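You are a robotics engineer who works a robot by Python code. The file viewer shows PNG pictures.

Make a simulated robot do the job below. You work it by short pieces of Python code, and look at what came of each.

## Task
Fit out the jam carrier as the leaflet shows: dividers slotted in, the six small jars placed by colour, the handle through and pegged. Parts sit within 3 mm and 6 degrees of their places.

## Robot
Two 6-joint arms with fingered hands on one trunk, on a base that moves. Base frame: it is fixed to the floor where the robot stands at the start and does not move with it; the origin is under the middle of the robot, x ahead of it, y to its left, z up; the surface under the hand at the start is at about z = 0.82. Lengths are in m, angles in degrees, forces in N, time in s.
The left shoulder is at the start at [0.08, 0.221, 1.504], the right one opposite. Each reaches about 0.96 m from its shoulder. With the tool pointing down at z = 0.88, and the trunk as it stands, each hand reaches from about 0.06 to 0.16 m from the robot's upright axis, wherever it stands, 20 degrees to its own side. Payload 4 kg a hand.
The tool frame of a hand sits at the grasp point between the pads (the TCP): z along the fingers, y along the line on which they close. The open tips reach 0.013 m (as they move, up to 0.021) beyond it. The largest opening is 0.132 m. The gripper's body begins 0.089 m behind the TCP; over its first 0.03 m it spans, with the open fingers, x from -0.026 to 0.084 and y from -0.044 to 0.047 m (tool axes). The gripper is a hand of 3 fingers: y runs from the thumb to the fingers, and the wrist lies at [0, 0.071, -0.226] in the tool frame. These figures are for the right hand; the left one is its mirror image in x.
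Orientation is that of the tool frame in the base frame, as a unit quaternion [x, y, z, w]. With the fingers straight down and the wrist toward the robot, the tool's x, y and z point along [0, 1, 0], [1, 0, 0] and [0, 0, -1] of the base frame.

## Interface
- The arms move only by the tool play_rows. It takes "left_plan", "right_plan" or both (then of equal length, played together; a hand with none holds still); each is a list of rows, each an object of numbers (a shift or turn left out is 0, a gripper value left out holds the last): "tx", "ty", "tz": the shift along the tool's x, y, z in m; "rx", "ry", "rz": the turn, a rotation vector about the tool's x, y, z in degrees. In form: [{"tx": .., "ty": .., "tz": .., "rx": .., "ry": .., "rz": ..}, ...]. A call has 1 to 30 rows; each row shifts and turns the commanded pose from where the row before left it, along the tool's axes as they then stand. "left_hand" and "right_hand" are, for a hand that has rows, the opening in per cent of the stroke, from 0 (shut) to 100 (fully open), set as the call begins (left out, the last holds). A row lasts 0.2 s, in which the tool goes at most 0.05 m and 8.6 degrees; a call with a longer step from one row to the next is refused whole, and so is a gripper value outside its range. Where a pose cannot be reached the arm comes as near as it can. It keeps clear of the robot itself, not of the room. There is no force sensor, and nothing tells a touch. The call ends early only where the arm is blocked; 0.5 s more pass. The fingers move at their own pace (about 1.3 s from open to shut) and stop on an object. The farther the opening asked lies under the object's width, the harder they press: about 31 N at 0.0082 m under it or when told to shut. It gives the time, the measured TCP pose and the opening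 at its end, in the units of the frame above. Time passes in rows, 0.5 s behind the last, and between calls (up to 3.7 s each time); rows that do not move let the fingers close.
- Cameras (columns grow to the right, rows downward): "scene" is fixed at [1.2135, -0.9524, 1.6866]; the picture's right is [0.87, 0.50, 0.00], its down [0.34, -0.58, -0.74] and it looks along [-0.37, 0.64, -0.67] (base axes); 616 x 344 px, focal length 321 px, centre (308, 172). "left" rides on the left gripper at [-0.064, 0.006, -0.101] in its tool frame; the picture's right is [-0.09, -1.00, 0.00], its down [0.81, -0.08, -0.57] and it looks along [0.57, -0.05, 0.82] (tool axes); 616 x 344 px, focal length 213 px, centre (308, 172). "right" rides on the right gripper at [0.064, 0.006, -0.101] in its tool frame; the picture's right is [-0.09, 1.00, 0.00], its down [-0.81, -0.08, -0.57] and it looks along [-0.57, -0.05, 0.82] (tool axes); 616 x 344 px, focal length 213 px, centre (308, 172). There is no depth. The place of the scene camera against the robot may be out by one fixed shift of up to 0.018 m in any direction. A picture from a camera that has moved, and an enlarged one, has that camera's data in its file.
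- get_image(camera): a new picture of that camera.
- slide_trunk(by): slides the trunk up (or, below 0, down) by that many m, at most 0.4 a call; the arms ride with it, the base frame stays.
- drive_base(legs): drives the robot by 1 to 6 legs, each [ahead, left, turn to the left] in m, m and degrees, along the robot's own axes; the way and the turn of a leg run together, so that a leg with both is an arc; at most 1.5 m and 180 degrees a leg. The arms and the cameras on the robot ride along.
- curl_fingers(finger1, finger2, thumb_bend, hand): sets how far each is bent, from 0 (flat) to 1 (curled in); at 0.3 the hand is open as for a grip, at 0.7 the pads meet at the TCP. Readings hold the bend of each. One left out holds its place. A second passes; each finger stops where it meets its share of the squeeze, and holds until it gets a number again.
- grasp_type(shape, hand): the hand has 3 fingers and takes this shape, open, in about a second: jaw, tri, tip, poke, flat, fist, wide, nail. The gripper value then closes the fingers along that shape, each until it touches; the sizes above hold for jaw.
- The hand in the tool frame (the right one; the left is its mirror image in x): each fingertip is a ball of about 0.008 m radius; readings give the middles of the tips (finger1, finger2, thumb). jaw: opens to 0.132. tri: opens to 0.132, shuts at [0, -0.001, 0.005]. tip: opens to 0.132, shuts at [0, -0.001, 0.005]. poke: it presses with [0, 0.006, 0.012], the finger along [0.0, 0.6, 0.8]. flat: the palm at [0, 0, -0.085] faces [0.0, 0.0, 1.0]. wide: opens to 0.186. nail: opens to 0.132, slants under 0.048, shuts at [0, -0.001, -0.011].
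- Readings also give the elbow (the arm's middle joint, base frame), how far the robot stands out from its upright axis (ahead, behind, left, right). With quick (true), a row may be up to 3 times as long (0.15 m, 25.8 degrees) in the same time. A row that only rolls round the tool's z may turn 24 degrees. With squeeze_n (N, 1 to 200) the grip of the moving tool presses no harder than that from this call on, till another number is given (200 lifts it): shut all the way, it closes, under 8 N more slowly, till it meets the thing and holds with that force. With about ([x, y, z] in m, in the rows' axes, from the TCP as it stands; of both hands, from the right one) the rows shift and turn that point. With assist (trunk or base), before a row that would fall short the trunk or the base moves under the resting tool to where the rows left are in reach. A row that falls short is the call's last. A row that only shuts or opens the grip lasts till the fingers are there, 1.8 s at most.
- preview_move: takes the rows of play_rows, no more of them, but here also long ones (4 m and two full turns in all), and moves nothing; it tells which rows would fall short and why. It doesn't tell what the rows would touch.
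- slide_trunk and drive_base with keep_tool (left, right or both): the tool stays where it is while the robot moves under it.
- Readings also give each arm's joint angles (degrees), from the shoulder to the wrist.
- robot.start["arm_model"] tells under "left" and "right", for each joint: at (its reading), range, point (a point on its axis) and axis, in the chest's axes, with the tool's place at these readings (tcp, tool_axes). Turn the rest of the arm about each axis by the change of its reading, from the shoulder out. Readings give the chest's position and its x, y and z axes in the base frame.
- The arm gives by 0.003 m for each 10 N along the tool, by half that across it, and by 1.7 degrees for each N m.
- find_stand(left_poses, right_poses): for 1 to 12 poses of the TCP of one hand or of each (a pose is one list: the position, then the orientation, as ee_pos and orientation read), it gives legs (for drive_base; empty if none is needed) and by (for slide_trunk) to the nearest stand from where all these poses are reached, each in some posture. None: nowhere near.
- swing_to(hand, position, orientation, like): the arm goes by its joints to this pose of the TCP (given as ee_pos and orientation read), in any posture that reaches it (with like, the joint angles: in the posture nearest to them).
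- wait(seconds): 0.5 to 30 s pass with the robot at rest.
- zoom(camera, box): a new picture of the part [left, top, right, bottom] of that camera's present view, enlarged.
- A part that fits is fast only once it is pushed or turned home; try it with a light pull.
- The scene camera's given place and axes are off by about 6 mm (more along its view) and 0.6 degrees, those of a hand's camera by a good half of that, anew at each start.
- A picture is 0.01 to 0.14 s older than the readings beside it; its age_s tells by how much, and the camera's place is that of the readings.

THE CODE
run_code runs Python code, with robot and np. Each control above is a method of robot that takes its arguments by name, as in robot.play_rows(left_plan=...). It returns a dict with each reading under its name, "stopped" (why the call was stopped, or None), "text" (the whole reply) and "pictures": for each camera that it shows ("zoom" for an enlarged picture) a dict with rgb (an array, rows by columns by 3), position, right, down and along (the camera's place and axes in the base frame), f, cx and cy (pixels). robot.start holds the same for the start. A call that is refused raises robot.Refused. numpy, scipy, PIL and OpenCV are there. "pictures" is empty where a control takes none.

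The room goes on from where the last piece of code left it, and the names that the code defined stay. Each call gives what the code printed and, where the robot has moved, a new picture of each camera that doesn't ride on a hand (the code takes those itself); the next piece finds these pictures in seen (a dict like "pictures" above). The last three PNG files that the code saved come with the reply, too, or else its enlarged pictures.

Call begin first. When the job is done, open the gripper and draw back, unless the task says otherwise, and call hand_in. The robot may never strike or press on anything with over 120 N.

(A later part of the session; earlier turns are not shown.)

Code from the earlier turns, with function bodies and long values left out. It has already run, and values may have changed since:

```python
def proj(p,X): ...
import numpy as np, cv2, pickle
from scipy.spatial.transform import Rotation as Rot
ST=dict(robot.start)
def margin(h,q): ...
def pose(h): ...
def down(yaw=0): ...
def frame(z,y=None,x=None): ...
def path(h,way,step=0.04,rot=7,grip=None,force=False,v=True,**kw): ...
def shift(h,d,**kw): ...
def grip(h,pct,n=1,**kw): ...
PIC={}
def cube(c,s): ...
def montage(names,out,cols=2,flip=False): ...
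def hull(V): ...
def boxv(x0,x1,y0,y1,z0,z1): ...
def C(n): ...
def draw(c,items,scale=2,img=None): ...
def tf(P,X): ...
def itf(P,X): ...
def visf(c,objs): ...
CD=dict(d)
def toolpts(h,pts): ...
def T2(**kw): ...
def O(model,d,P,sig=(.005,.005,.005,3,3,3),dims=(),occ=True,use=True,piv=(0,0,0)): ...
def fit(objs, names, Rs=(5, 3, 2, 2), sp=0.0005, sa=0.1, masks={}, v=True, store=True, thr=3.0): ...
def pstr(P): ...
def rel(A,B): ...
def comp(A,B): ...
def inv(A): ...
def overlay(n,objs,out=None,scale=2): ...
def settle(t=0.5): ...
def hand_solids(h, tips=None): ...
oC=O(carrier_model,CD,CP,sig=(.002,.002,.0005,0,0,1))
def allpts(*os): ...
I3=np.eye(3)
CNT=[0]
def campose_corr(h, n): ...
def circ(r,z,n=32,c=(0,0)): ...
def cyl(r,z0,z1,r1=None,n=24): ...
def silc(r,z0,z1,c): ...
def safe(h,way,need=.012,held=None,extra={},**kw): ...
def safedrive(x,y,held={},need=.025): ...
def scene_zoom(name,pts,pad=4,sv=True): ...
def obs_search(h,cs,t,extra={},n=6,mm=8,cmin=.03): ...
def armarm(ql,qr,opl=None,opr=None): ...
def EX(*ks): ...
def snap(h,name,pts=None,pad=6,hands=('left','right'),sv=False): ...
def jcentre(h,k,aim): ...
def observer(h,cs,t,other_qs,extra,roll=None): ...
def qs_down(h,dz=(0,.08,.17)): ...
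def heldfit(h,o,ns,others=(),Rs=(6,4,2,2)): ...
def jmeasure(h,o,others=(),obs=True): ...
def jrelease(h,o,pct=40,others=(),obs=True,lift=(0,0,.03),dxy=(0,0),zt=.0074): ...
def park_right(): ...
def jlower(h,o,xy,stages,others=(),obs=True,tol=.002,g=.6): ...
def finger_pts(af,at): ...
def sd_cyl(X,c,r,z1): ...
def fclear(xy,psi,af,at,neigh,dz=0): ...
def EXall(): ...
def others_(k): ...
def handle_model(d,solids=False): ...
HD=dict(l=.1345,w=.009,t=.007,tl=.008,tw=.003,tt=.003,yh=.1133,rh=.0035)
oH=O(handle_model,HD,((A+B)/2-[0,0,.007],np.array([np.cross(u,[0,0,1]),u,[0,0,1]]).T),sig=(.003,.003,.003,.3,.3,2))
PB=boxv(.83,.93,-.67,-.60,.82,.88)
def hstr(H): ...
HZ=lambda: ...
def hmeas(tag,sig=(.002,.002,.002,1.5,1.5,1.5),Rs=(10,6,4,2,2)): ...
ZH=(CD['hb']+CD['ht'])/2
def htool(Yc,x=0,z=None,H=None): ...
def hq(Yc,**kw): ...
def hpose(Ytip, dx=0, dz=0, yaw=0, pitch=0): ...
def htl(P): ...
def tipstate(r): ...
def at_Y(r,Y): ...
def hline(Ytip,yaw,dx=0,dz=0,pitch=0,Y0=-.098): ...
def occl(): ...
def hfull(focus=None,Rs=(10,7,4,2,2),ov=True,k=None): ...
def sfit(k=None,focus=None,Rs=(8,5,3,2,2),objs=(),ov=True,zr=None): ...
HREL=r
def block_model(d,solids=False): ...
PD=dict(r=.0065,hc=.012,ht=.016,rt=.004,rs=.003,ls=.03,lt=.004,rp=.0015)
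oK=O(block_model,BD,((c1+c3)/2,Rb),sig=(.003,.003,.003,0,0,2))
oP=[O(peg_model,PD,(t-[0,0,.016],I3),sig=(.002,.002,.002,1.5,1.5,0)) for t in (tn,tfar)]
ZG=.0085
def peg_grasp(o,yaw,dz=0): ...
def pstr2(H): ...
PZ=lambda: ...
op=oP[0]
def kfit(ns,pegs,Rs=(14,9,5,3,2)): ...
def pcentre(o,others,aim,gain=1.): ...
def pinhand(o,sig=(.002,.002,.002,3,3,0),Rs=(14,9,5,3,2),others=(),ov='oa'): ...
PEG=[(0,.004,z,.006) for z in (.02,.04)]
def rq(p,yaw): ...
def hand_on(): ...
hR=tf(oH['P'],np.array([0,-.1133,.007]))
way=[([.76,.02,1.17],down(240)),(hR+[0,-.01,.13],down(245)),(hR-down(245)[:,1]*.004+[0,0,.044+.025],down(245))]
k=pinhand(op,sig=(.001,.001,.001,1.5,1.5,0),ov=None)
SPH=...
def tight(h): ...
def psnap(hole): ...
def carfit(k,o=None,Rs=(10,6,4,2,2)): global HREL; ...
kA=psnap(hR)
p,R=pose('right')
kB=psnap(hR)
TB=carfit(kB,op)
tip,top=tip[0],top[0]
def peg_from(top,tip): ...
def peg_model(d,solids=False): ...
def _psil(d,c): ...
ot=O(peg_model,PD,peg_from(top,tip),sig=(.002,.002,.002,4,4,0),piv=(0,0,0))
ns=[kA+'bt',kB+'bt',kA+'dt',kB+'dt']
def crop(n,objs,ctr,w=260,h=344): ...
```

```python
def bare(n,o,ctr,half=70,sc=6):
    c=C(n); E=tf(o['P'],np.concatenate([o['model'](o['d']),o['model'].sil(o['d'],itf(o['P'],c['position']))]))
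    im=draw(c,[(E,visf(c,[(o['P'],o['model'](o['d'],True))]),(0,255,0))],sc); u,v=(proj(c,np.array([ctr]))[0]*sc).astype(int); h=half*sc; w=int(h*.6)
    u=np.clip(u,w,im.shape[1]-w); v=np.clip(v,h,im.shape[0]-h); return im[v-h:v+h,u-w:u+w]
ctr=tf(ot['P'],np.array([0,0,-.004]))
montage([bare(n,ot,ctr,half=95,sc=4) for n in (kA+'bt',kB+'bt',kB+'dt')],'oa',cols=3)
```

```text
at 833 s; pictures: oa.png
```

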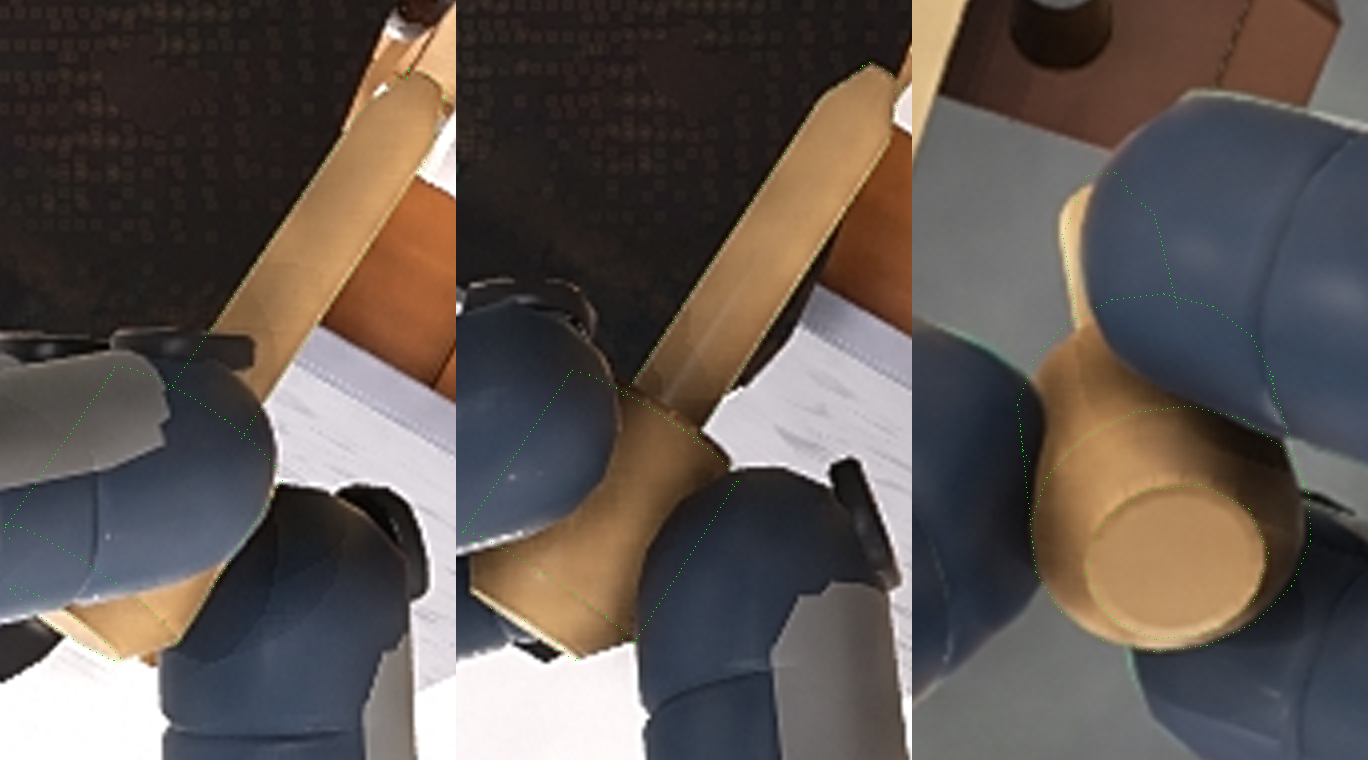

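```python
op['H']=(ot['P'][0]+[-.0004,0,0],ot['P'][1])
def holeP(s): return tf(oH['P'],np.array([0,s*HD['yh'],HD['t']]))
def pway(o,s,T,zs,dxy=(0,0),g=1.):
    # tool poses (as commands) that put the upright peg's tip at heights zs over hole s; T = corrected present tool pose
    P=comp(T,o['H']); z=P[1][:,2]; ax=np.cross(z,[0,0,1.]); Ru=Rot.from_rotvec(ax/max(np.linalg.norm(ax),1e-9)*np.arcsin(np.linalg.norm(ax))*g).as_matrix()@P[1]
    tip=tf(P,np.array([0,0,-PD['ls']])); h=holeP(s)+oC['P'][1]@np.array([*dxy,0]); h[:2]=tip[:2]+g*(h[:2]-tip[:2]); D=comp(pose('right'),inv(T))
    return [comp(D,comp((h+[0,0,zz]+Ru[:,2]*PD['ls'],Ru),inv(o['H']))) for zz in zs]
def pmeas(o,s,sig=(.0003,.0006,.0006,1.5,.4,0)):
    k=psnap(holeP(s)); T=carfit(k,o,Rs=(7,5,3))
    ot=O(peg_model,PD,o['H'],sig=sig,piv=(0,0,ZG)); fit([ot],[k+'bt',k+'dt'],sp=.00015,sa=.02,Rs=(5,3,2),v=False); o['H']=ot['P']; o['P']=comp(T,o['H'])
    Rc=oC['P'][1]; tip=Rc.T@(tf(o['P'],np.array([0,0,-PD['ls']]))-holeP(s)); und=Rc.T@(o['P'][0]-holeP(s)); tips=itf(oC['P'],tf(T,np.array(ST['right_fingertips'])))
    print(k,'tip-hole',(tip*1e3).round(1),'head underside',(und*1e3).round(1),'lean',np.degrees((Rc.T@o['P'][1])[:2,2]).round(1),'|',pstr2(o['H']),'| ball centres over board top',((tips[:,2]-CD['H'])*1e3).round(1))
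    overlay(k+'b',[oC,oH,o]+occl(),'ob'); overlay(k+'d',[oC,oH,o]+occl(),'oc'); return T,tip
path('right',pway(op,-1,TB,[.022,.005],dxy=(0,-.0003)),step=.004,rot=1); settle()
T,tip=pmeas(op,-1)
```

```text
right at [0.7662 0.2133 1.0158] err mm [-0.4 -2.3 -2.1] deg [-0.  -0.2  0.1] open 0.0014 q [-36.  27.   0.  68.  33. -80. 110.] t 835.7
q127 handle [ 0.1  0.4 -0.8] mm  ypr [0.28 0.54 0.06] | carrier [784.9 322.1 821.9] mm  ypr [-9.71  0.    0.  ]
q127 tip-hole [-0.8 -1.1  4.1] head underside [-0.7 -1.1 34.8] lean [0. 0.] | grip pt [-0.8  4.3  3.5] tip [-1.5  1.6 42.6] tilt [-1.1 -4. ] | ball centres over board top [25.5 25.9 25.7]
at 836 s; pictures: scene, ob.png, oc.png
```

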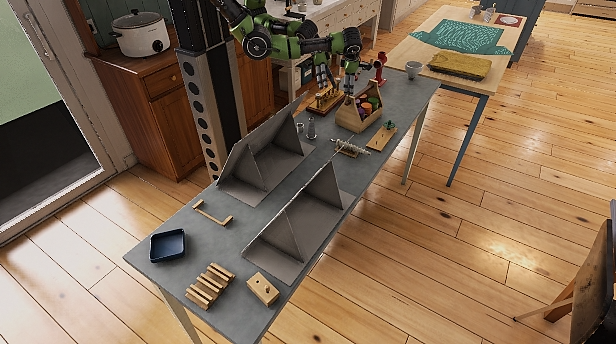

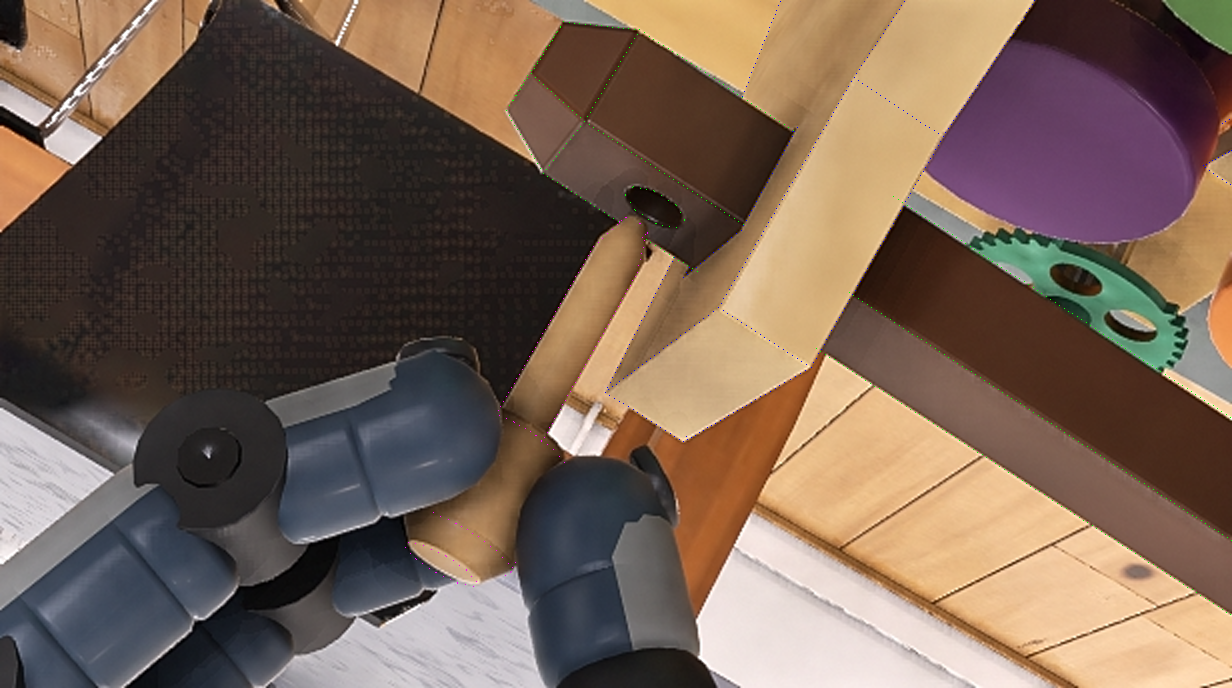

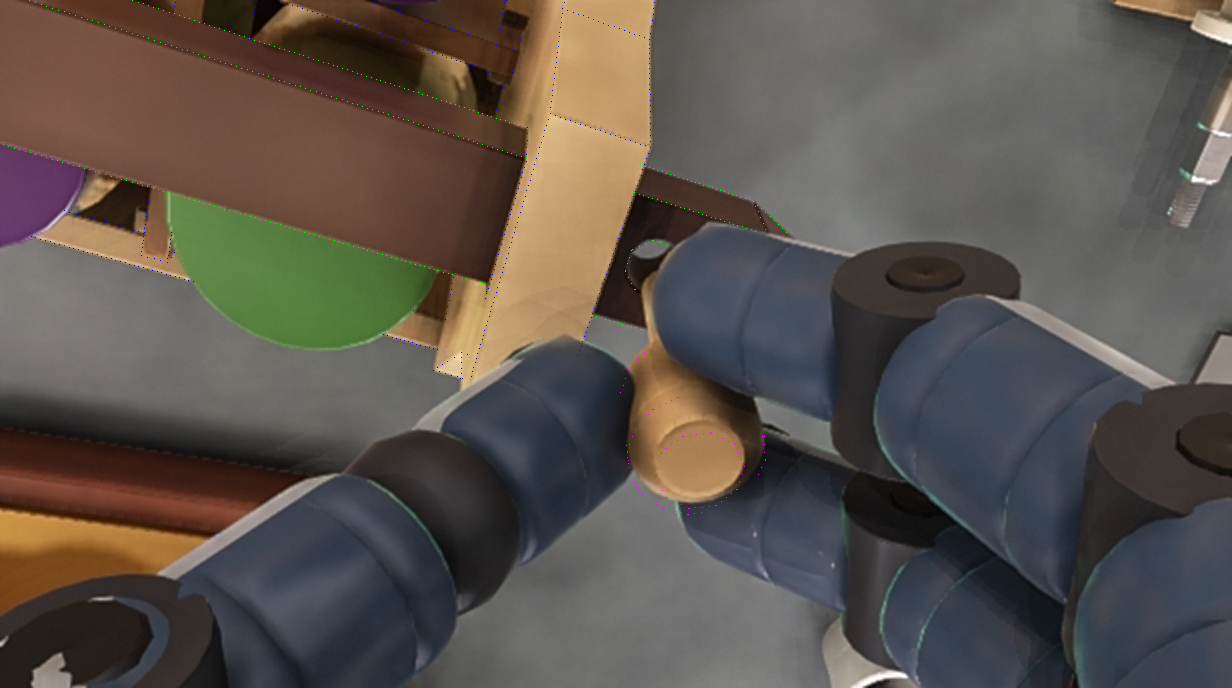

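```python
path('right',pway(op,-1,T,[.0025,-.003],g=.75),step=.0015,rot=1); settle()
T,tip=pmeas(op,-1)
```

```text
right at [0.7654 0.2144 1.0109] err mm [-1.3  0.4  2.1] deg [-0.2  0.2 -0.1] open 0.0012 q [-36.  27.   0.  66.  33. -79. 109.] t 837.8
q128 handle [ 0.3  0.4 -0.8] mm  ypr [0.27 0.65 0.08] | carrier [785.2 321.9 822. ] mm  ypr [-9.7  0.   0. ]
q128 tip-hole [-0.4  0.5 -2.8] head underside [-0.2  0.3 27.9] lean [ 0.4 -0.3] | grip pt [-0.8  4.2  3.6] tip [-1.6  1.2 42.6] tilt [-1.2 -4.4] | ball centres over board top [18.4 18.9 18.7]
at 838 s; pictures: scene, ob.png, oc.png
```

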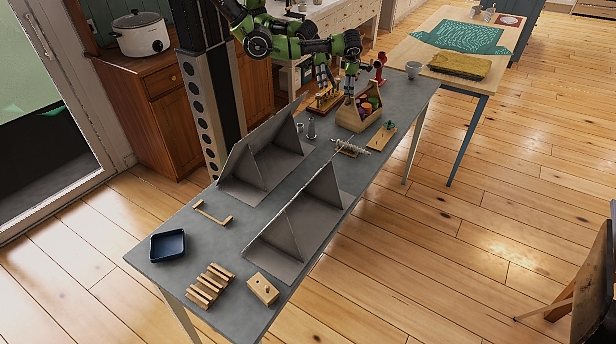

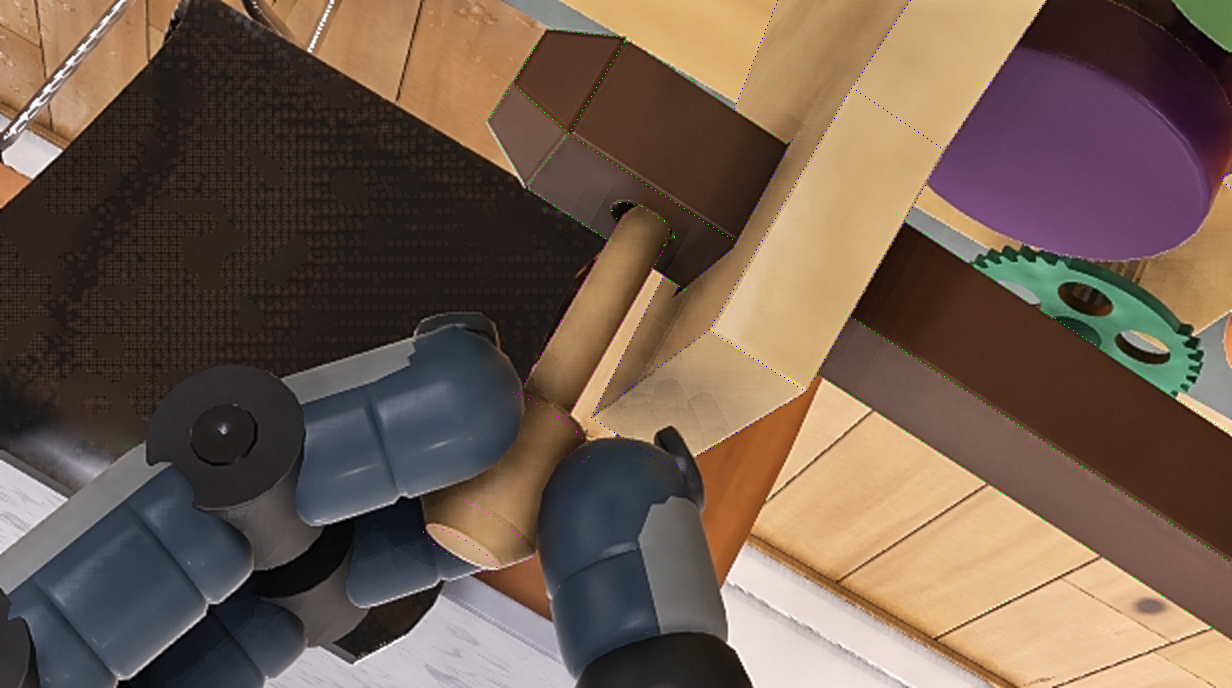

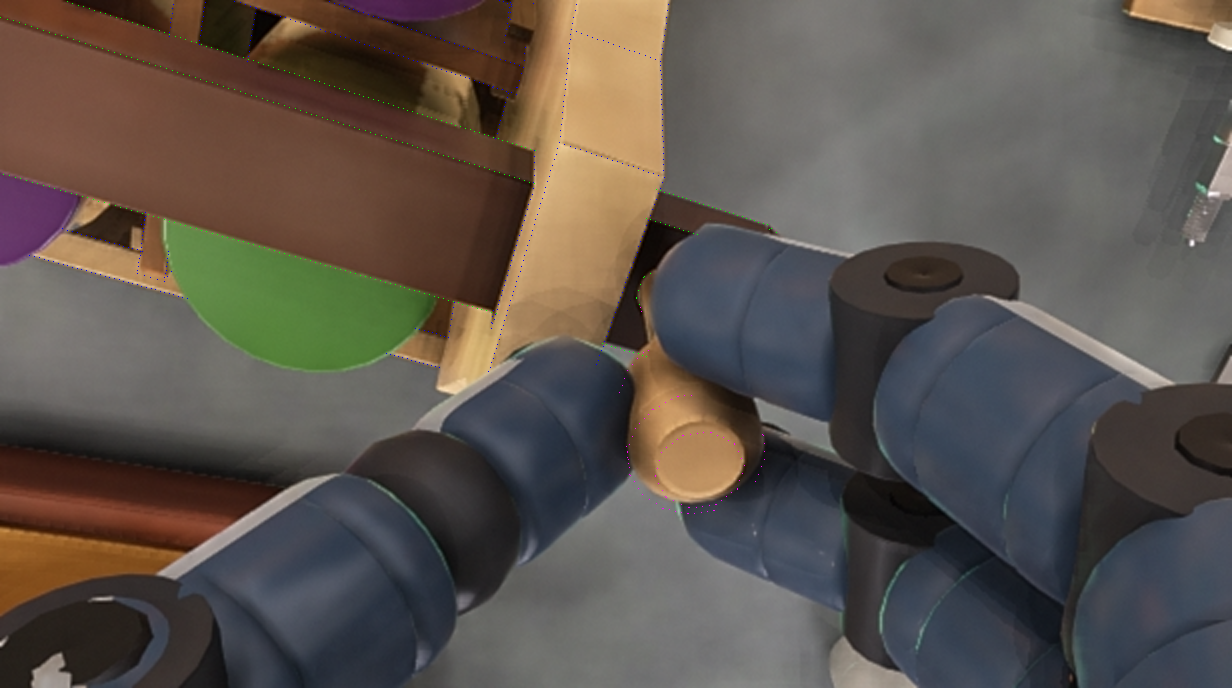

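```python
path('right',pway(op,-1,T,[-.006,-.011],dxy=(0,-.0003),g=.7),step=.0015,rot=1); settle()
T,tip=pmeas(op,-1)
```

```text
right at [0.7664 0.2138 1.0031] err mm [ 0.9 -0.3  0.4] deg [ 0.3  0.2 -0. ] open 0.0013 q [-36.  27.   0.  65.  34. -78. 108.] t 839.9
q129 handle [ 0.2  0.4 -0.8] mm  ypr [0.24 0.65 0.06] | carrier [785.5 321.8 822.1] mm  ypr [-9.69  0.    0.  ]
q129 tip-hole [-0.6  0.7 -9.6] head underside [-0.2  0.4 21.1] lean [ 0.6 -0.6] | grip pt [-0.7  4.3  3.5] tip [-1.6  1.1 42.6] tilt [-1.3 -4.7] | ball centres over board top [11.7 12.2 12.3]
at 840 s; pictures: scene, ob.png, oc.png
```

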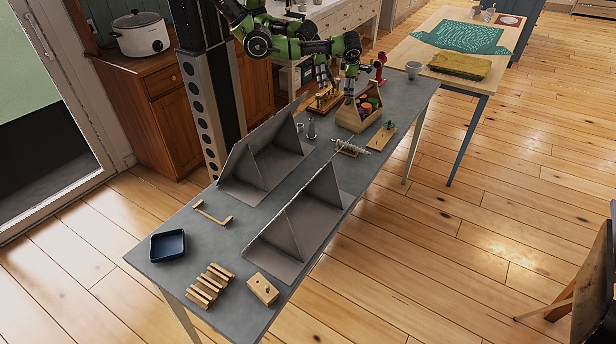

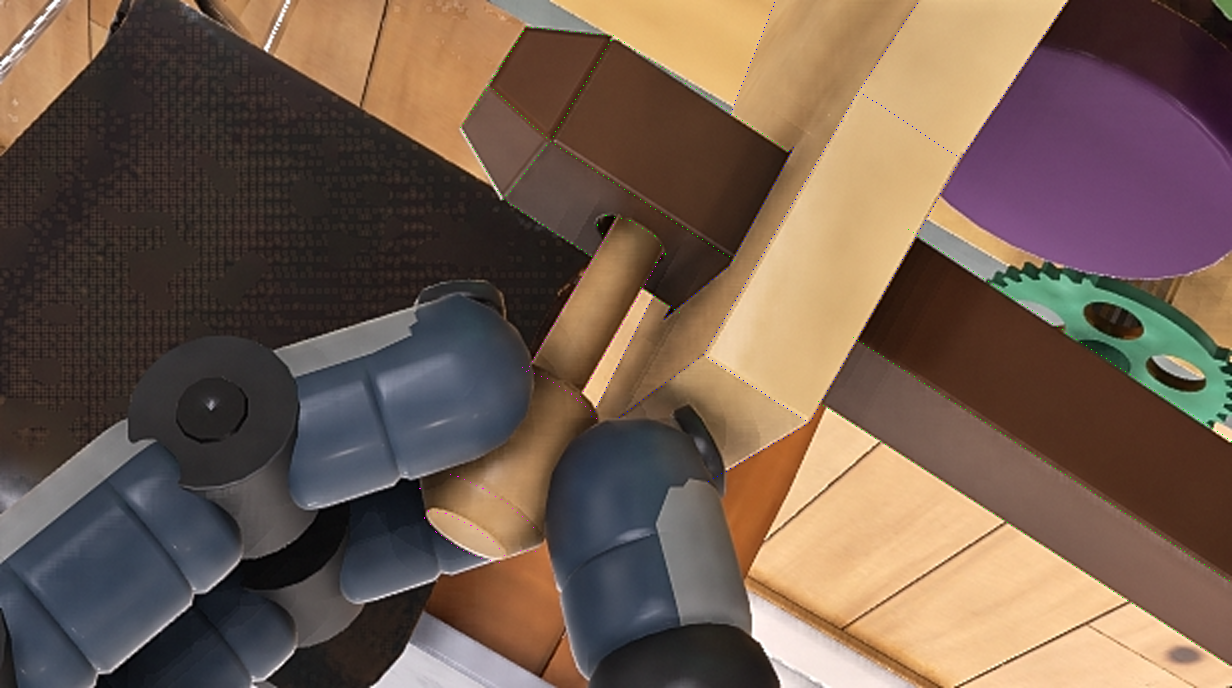

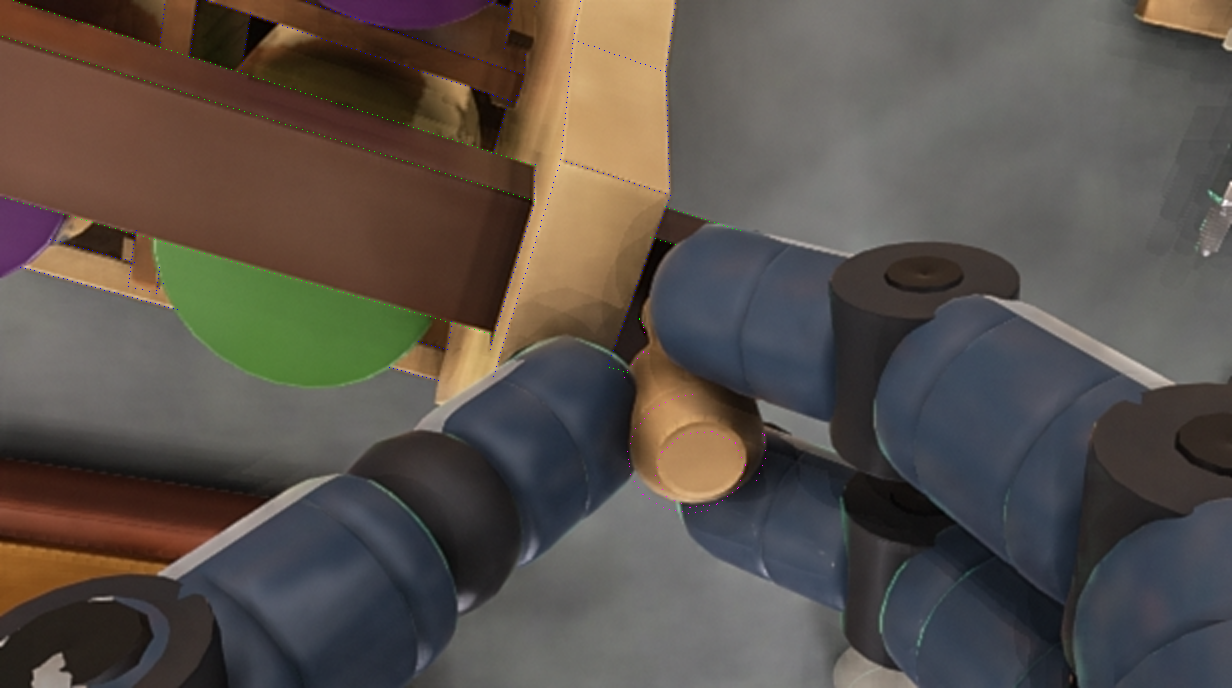

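```python
Rc=oC['P'][1]
shift('right',Rc@np.array([.0002,-.0008,-.002]),step=.001); settle()
T,tip=pmeas(op,-1)
grip('right',14,squeeze_n=20); settle(1.0)
def pseated(o,s,Rs=(8,5,3,2),k=None,others=()):
    k=k or psnap(holeP(s)); o.pop('H',None); o['P']=(holeP(s),I3); T=carfit(k,o,Rs=(7,5,3)); o['P']=(holeP(s),I3)
    o['piv']=np.zeros(3); o['sig']=np.array([.0007,.0007,.002,2,2,0]); oC['sig']=np.array([.002,.002,.001,0,0,.4])
    fit([oC,oH,o]+occl(),[k+c for c in 'cdab'],sp=.001,sa=.12,Rs=Rs,v=False,warm=True); r=rel(oC['P'],o['P'])
    print(k,'peg in carrier',(r[0]*1e3).round(1),'above handle top',((o['P'][0]-holeP(s))*1e3).round(1),'lean',np.degrees(r[1][:2,2]).round(1))
    overlay(k+'b',[oC,oH,o]+occl(),'ob'); overlay(k+'d',[oC,oH,o]+occl(),'oc'); return r,T
r,T=pseated(op,-1)
```

```text
right at [0.7665 0.2139 1.0029] err mm [0.  0.8 1.8] deg [ 0.1 -0.1  0. ] open 0.0013 q [-36.  27.   0.  64.  34. -78. 108.] t 841.1
q130 handle [ 0.1  0.7 -0.8] mm  ypr [0.29 0.66 0.06] | carrier [785.2 321.6 822. ] mm  ypr [-9.66  0.    0.  ]
q130 tip-hole [-0.5  0.8 -9.5] head underside [-0.1  0.3 21.2] lean [ 0.7 -1. ] | grip pt [-0.7  4.3  3.6] tip [-1.6  0.9 42.6] tilt [-1.3 -5. ] | ball centres over board top [11.9 12.3 12.4]
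right open 0.0219 bend [0.65, 0.64, 0.63] tips [[0.0121, 0.0164, 0.0045], [-0.0124, 0.0182, 0.0057], [-0.0002, -0.0189, 0.0025]] None
q131 handle [ 0.2  0.8 -0.8] mm  ypr [0.29 0.67 0.07] | carrier [785.  321.7 822.1] mm  ypr [-9.7  0.   0. ]
q131 peg in carrier [   0.9 -112.8  149.5] above handle top [ 0.1 -0.3  1. ] lean [ 0.4 -0.1]
at 844 s; pictures: scene, ob.png, oc.png
```

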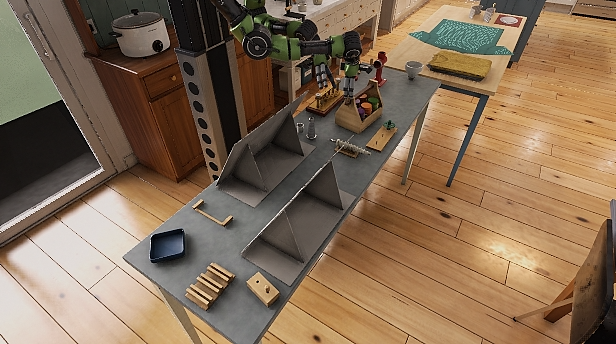

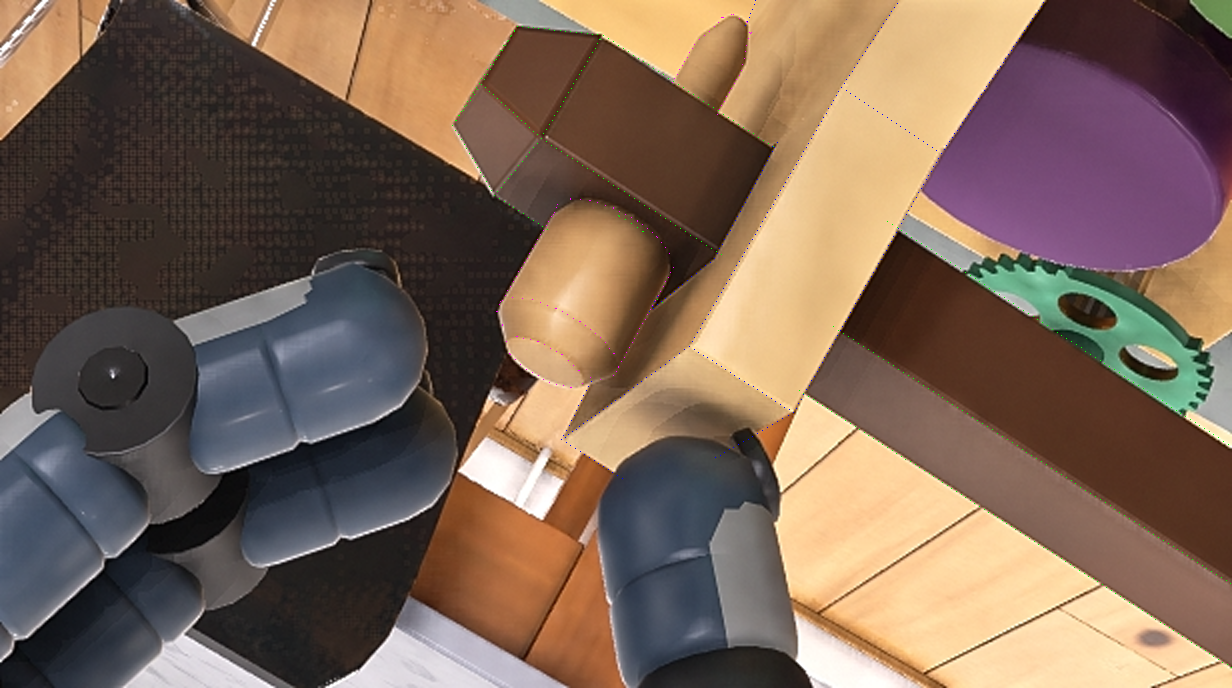

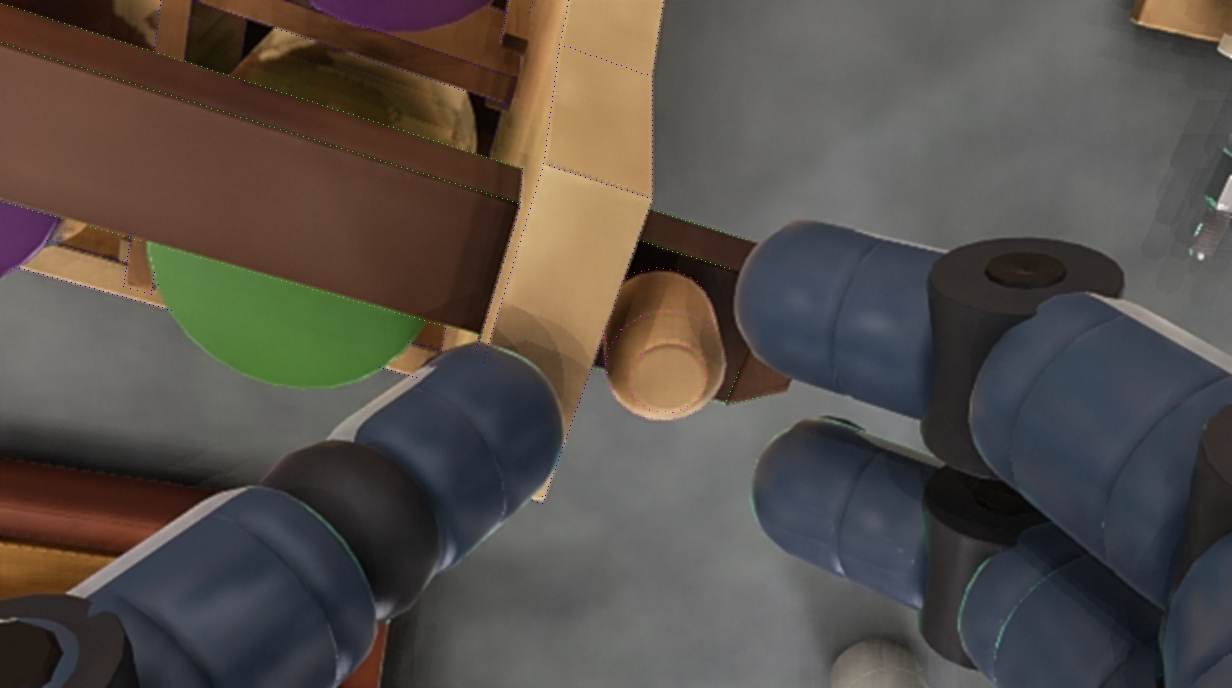

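```python
PREL={-1:r}
shift('right',[0,0,.03],step=.008)
x0,y0,_=ST['robot x, y, heading']; p,R=pose('right')
safe('right',[(p+[0,-.02,.10],down(255)),([.76,.02,1.17],down(240)),([x0+.50,y0-.27,1.205],down(226))],extra=EX(),need=.01,grip=20)
pl,Rl=pose('left'); safe('left',[([.68,.26,1.13],Rl),([x0+.48,y0+.26,1.21],down(222))],extra=EX(),need=.02)
safedrive(.26,-.39)
op=oP[1]; op['piv']=np.zeros(3); ZG=.0105; G=peg_grasp(op,202)
safe('right',[([.86,-.72,1.05],down(207)),([.91,-.685,.93],down(202)),(G[0]+[0,0,.035],G[1])],need=-.002,step=.02,grip=20); settle()
snap('right','pb0',PB,pad=2); snap('right','pb1',PZ(),pad=2); op['sig']=np.array([.001,.001,.0003,.5,.5,0])
kfit(['pb0','pb1'],[op]); H=rel(campose_corr('right','pb0'),op['P'])
print(pstr2(H),ST['right_fingertips']); overlay('pb0',[oK,op],'oa');
```

```text
right at [0.7659 0.2131 1.0291] err mm [-1.  -0.6 -5.2] deg [-0.4 -0.2  0.1] open 0.0195 q [-36.  27.   0.  70.  33. -82. 111.] t 845.5
clear (0.044, 'crate_model40_22') margin 6
right at [ 0.7552 -0.2161  1.204 ] err mm [ 2.8  2.2 -1. ] deg [ 0.2 -0.2  0.1] open 0.0267 q [  15.   12.    0.  123.   36. -108.  139.] t 850.1
clear (0.071, 'gearbar') margin 10
left at [0.7306 0.3122 1.2107] err mm [-1.8  0.5  0.7] deg [-0.1  0.   0.2] open 0.1319 q [  -1.    7.    0.  131.  -27. -105. -151.] t 853.4
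drive clear [(0.096, 'near easel'), (0.124, 'near easel')]
base [0.2619, -0.386, 0.2] None t 856.4
clear (0.009, 'far easel') margin 10
right at [ 0.9236 -0.644   0.9067] err mm [ 0.7 -4.3  2. ] deg [ 0.1 -0.3  0. ] open 0.0267 q [  8.  25.   0.  52.  27. -43. 136.] t 861.0
block [ 898.2 -635.   844.4] mm  ypr [-14.48   0.     0.  ]
grip pt [-4.9  2.5 40.9] tip [-5.6  1.8 82. ] tilt [-1.  -0.9] [[0.0113, 0.0212, 0.0052], [-0.0124, 0.0211, 0.0049], [0.0006, -0.0218, 0.0046]]
at 861 s; pictures: scene, oa.png
```

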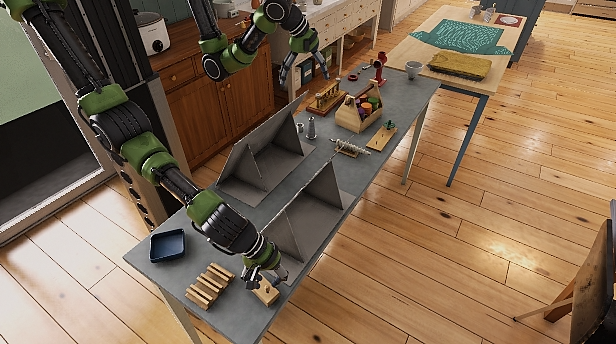

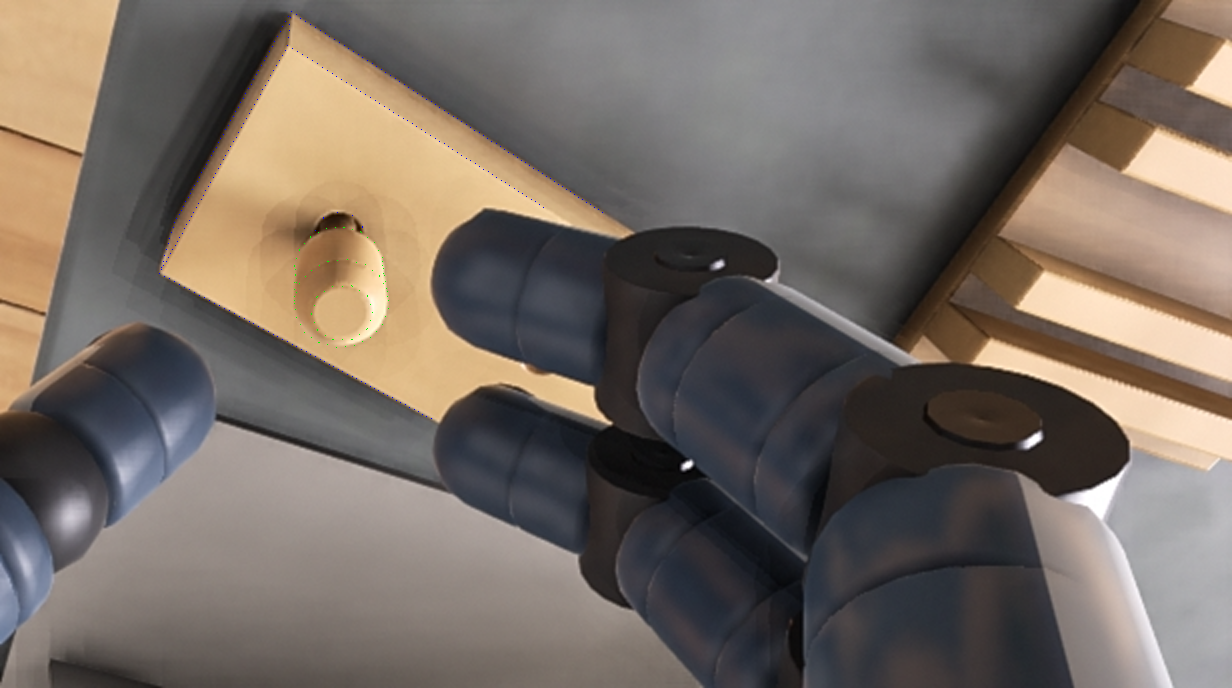

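```python
AIM=np.array([0,.004,.0045]); d=tf(H,[0,0,ZG])-AIM
shift('right',pose('right')[1]@(d*[.8,.8,1]-[0,0,.006]),step=.006); settle()
H,d=pcentre(op,[],AIM)
shift('right',pose('right')[1]@(d*[.7,.7,1]),step=.002); settle()
H,d=pcentre(op,[],AIM); print(ST['right_fingertips'])
```

```text
right at [ 0.9229 -0.6378  0.8738] err mm [-0.8  1.9 -2.6] deg [0. 0. 0.] open 0.0267 q [  7.  28.   0.  40.  32. -36. 130.] t 863.2
block [ 897.3 -634.8  844.5] mm  ypr [-14.4   0.    0. ]
q132 grip pt [-0.1  4.5  8.1] tip [-0.9  4.2 49.2] tilt [-1.2 -0.4]
right at [ 0.9221 -0.6395  0.8698] err mm [-0.4 -1.3 -0.6] deg [0. 0. 0.] open 0.0267 q [  7.  29.   0.  38.  33. -35. 129.] t 864.4
block [ 897.7 -634.   843.5] mm  ypr [-14.45   0.     0.  ]
q133 grip pt [-1.4  3.7  4.7] tip [-2.3  2.9 45.8] tilt [-1.3 -1.1]
[[0.0113, 0.0212, 0.0052], [-0.0124, 0.0211, 0.0049], [0.0006, -0.0218, 0.0046]]
at 865 s; pictures: scene, oa.png
```

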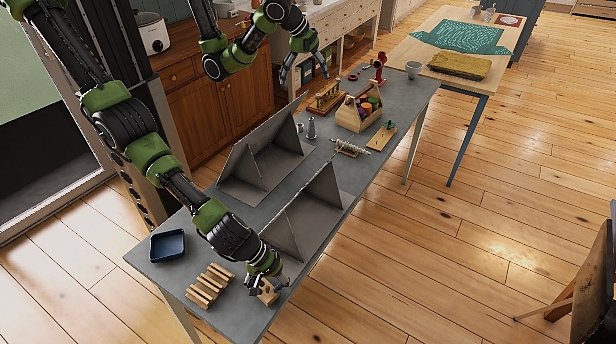

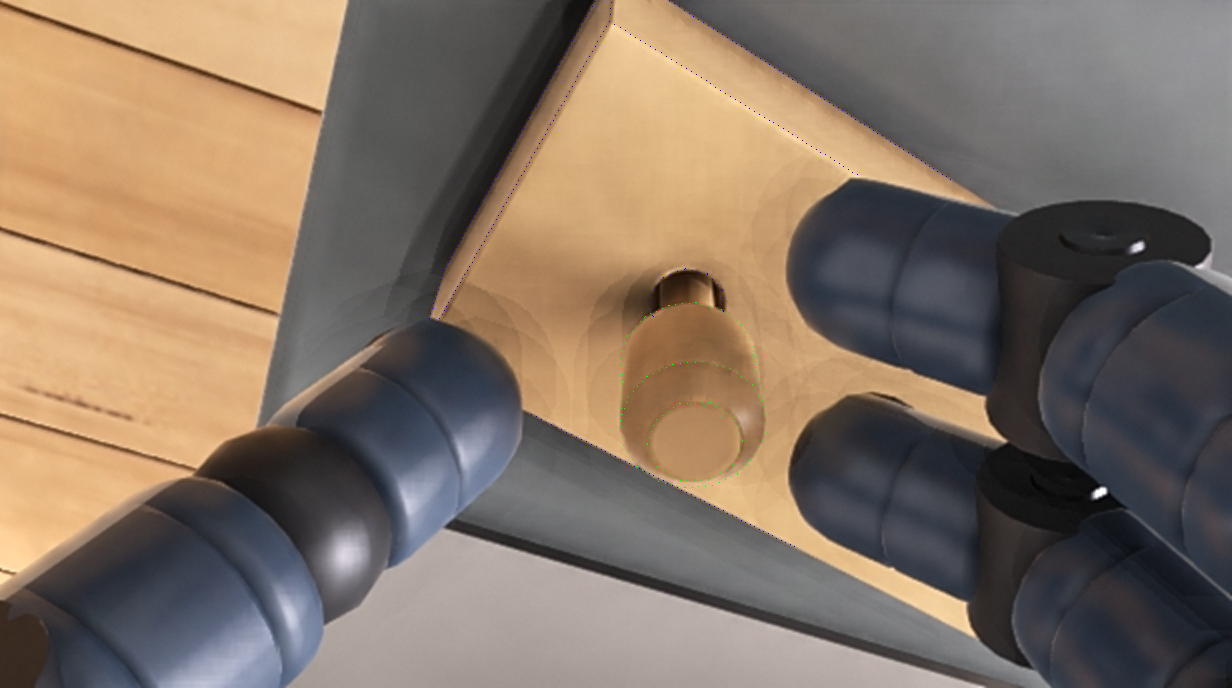

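```python
grip('right',0,squeeze_n=5); settle(1.0); print(ST['right_opening'],ST['right_fingertips'])
op['H']=(np.array([-.0007,.0042,.0045+ZG]),H[1]); k=pinhand(op,sig=(.001,.001,.0007,1.,1.,0),ov='ob')
shift('right',[0,0,.012],step=.003,v=False); shift('right',[0,0,.02],step=.004); settle(4); k=pinhand(op,sig=(.001,.001,.0007,1.,1.,0)); print(ST['right_fingertips'])
scene_zoom('w7',cube([.92,-.64,.88],[.035,.035,.035]));
```

```text
right open 0.0061 bend [0.69, 0.68, 0.69] tips [[0.0125, 0.0111, 0.0043], [-0.0123, 0.0112, 0.0048], [0.0005, -0.009, 0.0029]] None
0.006 [[0.0125, 0.0111, 0.0043], [-0.0123, 0.0112, 0.0048], [0.0005, -0.009, 0.0029]]
q134 grip pt [-0.7  5.   4.3] tip [-1.1  4.2 45.4] tilt [-0.5 -1.1] 0.006 t 867.5
right at [ 0.9228 -0.6377  0.9024] err mm [-1.6  1.  -0.4] deg [0. 0. 0.] open 0.006 q [  7.  25.   0.  50.  28. -42. 136.] t 870.0
q135 grip pt [-0.9  4.7  4.2] tip [-1.   3.6 45.3] tilt [-0.1 -1.6] 0.0063 t 874.0
[[0.0109, 0.01, 0.0038], [-0.0123, 0.0112, 0.0048], [-0.0003, -0.0099, 0.004]]
at 874 s; pictures: scene, ob.png, oa.png, w7.png
```

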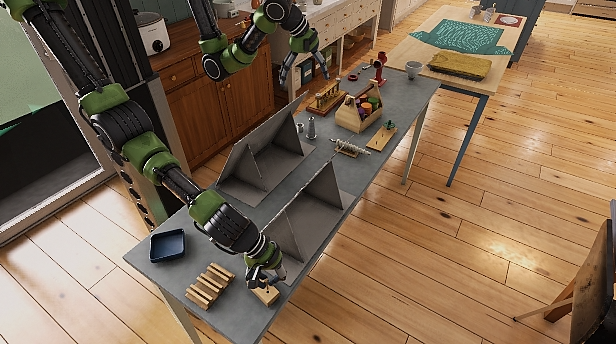

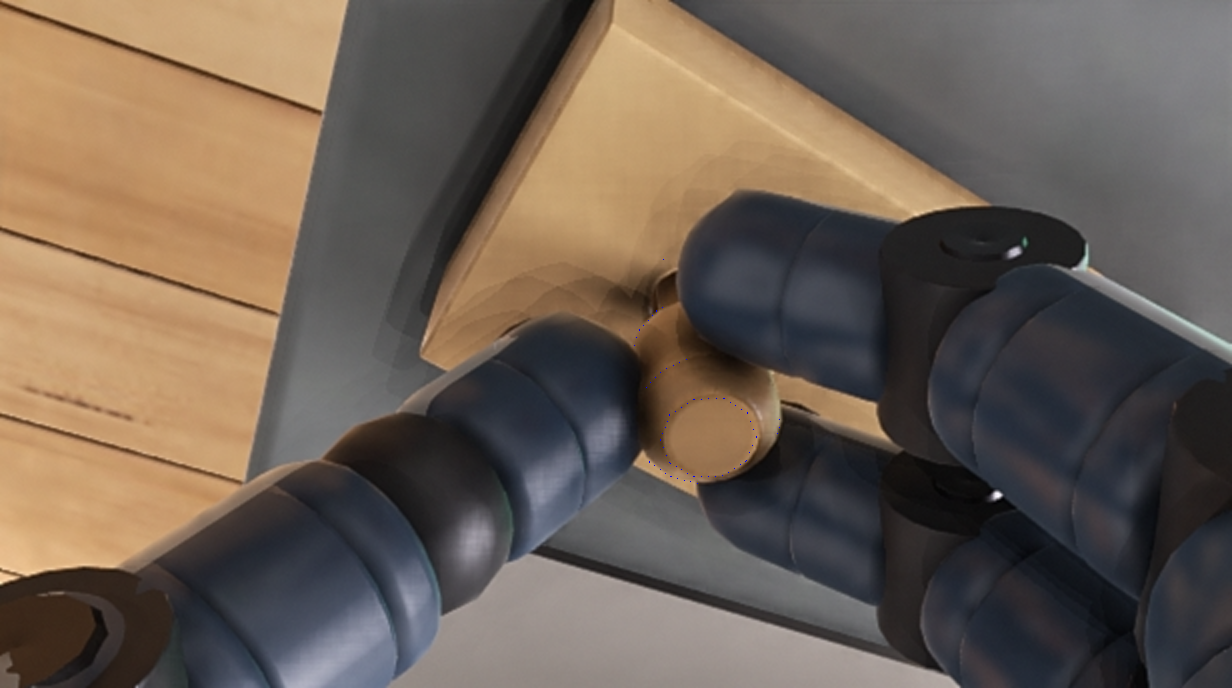

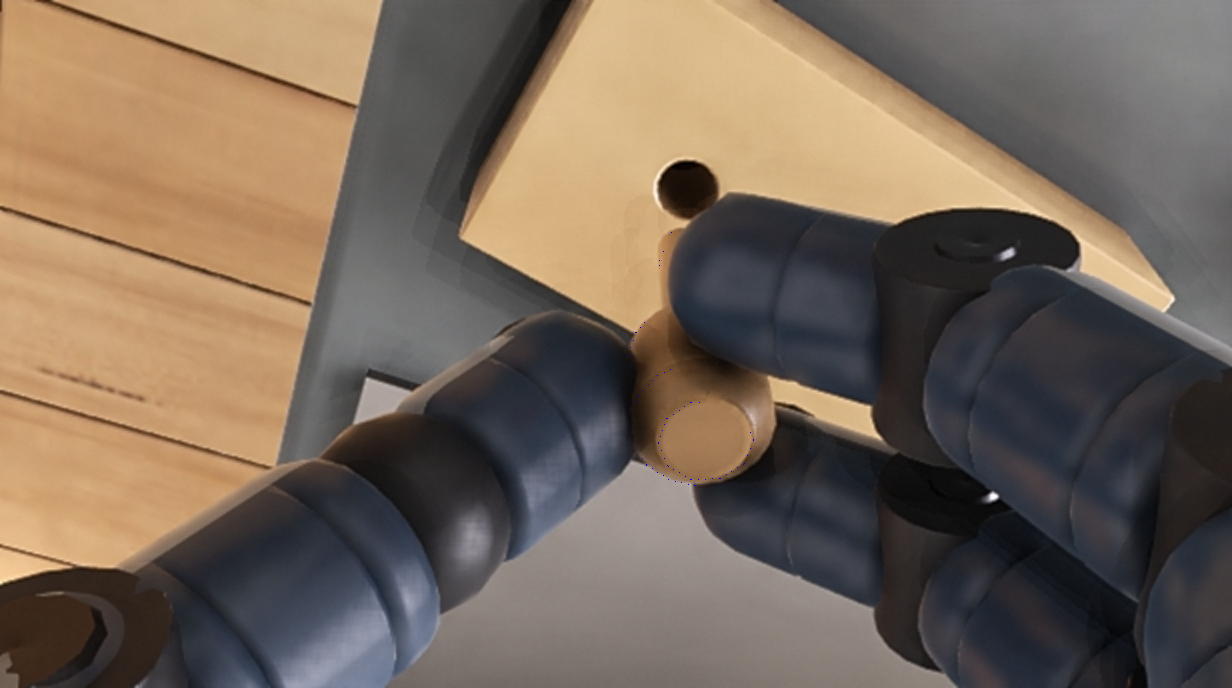

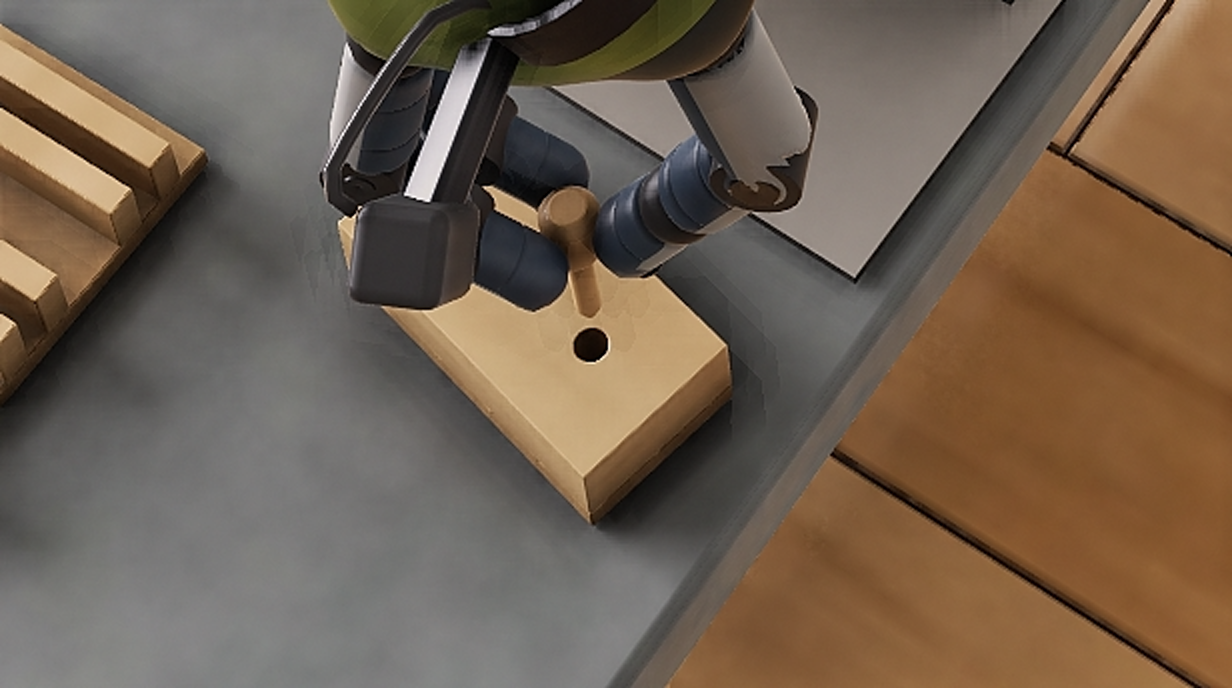

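```python
x0,y0,_=ST['robot x, y, heading']
safe('right',[([.91,-.685,.93],down(202)),([.86,-.72,1.05],down(207)),([x0+.50,y0-.27,1.205],down(226))],need=-.002,step=.02,rot=4); settle()
k=pinhand(op,sig=(.001,.001,.0005,1,1,0),ov=None)
safedrive(.25,.34,held={'right':PEG}); settle(); k=pinhand(op,sig=(.001,.001,.0005,1,1,0))
hL=holeP(1)
for yaw in (245,260,275,290): q=rq(hL+[0,0,.03],yaw); print(yaw,np.round(q),margin('right',q),margin('right',rq(hL+[0,0,.15],yaw)))
RQ=[rq(hL+[0,0,z],yw) for z in (.03,.08,.15) for yw in (250,285)]
cs=[(x,y,z) for x in (.56,.60) for y in (.50,.53,.56) for z in (1.04,1.07)]
Lo=obs_search('left',cs,hL+[0,0,.015],EX(),n=0)
res=[(o,min(armarm(q,o[4],opl=.132) for q in RQ)) for o in Lo]
res=[r_ for r_ in res if r_[1]>.03]
for i,(o,a1) in enumerate(res[:16]): print(i,o[6],o[0],o[1],o[2].round(3),np.round(o[4]),o[5],a1)
```

```text
clear (0.022, 'far easel') margin 6
right at [ 0.7642 -0.6565  1.2061] err mm [ 2.3 -0.2  1.1] deg [-0.   0.5 -0.2] open 0.0055 q [  16.   12.    0.  123.   36. -109.  139.] t 878.5
q136 grip pt [-0.8  4.8  4.2] tip [-0.7  3.8 45.4] tilt [ 0.1 -1.4] 0.0055 t 879.0
drive clear [(0.095, 'near easel'), (0.098, 'near easel')]
base [0.2532, 0.3625, -0.1] None t 883.4
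q137 grip pt [-0.6  5.2  4.3] tip [-0.6  3.5 45.5] tilt [ 0.1 -2.5] 0.0046 t 883.9
245 [-28.  19.   0.  77.  26. -64. 137.] 34.50434220138277 26.27414535535104
260 [-26.  21.   0.  73.  33. -71. 122.] 43.646340482605694 27.604601316101878
275 [-25.  24.   0.  69.  38. -79. 107.] 35.53350578806071 20.419561679206282
290 [-25.  27.   0.  64.  40. -88.  94.] 27.303138973516525 12.626108465355742
0 (0.6, 0.53, 1.07) 29 -30 [0.699 0.481 1.024] [-10. -19.   0. 118. -15. -71. -78.] (0.034, 'mill') 0.059
1 (0.6, 0.53, 1.07) 31 -45 [0.699 0.48  1.024] [ -3. -18.   0. 116.  -2. -75. -79.] (0.038, 'mill') 0.063
2 (0.6, 0.53, 1.07) 29 -15 [0.699 0.482 1.023] [-18. -20.   0. 118. -30. -67. -76.] (0.037, 'mill') 0.056
3 (0.6, 0.5, 1.07) 30 -30 [0.704 0.464 1.022] [-17. -18.   0. 117. -22. -76. -65.] (0.051, 'mill') 0.06
4 (0.56, 0.53, 1.07) 26 -45 [0.664 0.485 1.03 ] [ -3. -25.   0. 121.  -2. -70. -75.] (0.033, 'mill') 0.093
5 (0.6, 0.5, 1.07) 31 -45 [0.703 0.463 1.023] [ -9. -17.   0. 116.  -7. -77. -65.] (0.056, 'mill') 0.064
6 (0.6, 0.53, 1.07) 34 -60 [0.699 0.479 1.025] [  4. -16.   0. 113.  11. -79. -78.] (0.045, 'mill') 0.062
7 (0.6, 0.5, 1.07) 31 -15 [0.704 0.465 1.021] [-25. -18.   0. 116. -36. -76. -65.] (0.052, 'mill') 0.057
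8 (0.56, 0.5, 1.07) 25 -30 [0.667 0.468 1.028] [-21. -25.   0. 122. -25. -74. -57.] (0.047, 'mill') 0.096
9 (0.6, 0.53, 1.04) 35 -45 [0.703 0.478 1.008] [ -1. -20.   0. 112.   2. -62. -80.] (0.035, 'mill') 0.059
10 (0.6, 0.53, 1.04) 33 -30 [0.703 0.479 1.007] [ -9. -22.   0. 114. -15. -58. -75.] (0.036, 'mill') 0.055
11 (0.6, 0.5, 1.07) 33 -60 [0.704 0.462 1.024] [ -2. -17.   0. 114.   6. -78. -65.] (0.045, 'mill') 0.063
12 (0.6, 0.56, 1.07) 28 0 [0.695 0.502 1.025] [-18. -25.   0. 119. -39. -54. -83.] (0.039, 'mill') 0.056
13 (0.56, 0.53, 1.07) 25 -15 [0.664 0.488 1.028] [-22. -27.   0. 122. -35. -67. -66.] (0.037, 'mill') 0.093
14 (0.56, 0.5, 1.07) 26 -45 [0.667 0.467 1.028] [-11. -25.   0. 121.  -9. -72. -59.] (0.052, 'mill') 0.095
15 (0.56, 0.53, 1.07) 29 -60 [0.664 0.484 1.031] [  6. -24.   0. 118.  12. -74. -77.] (0.042, 'mill') 0.091
at 884 s; pictures: scene, oa.png
```

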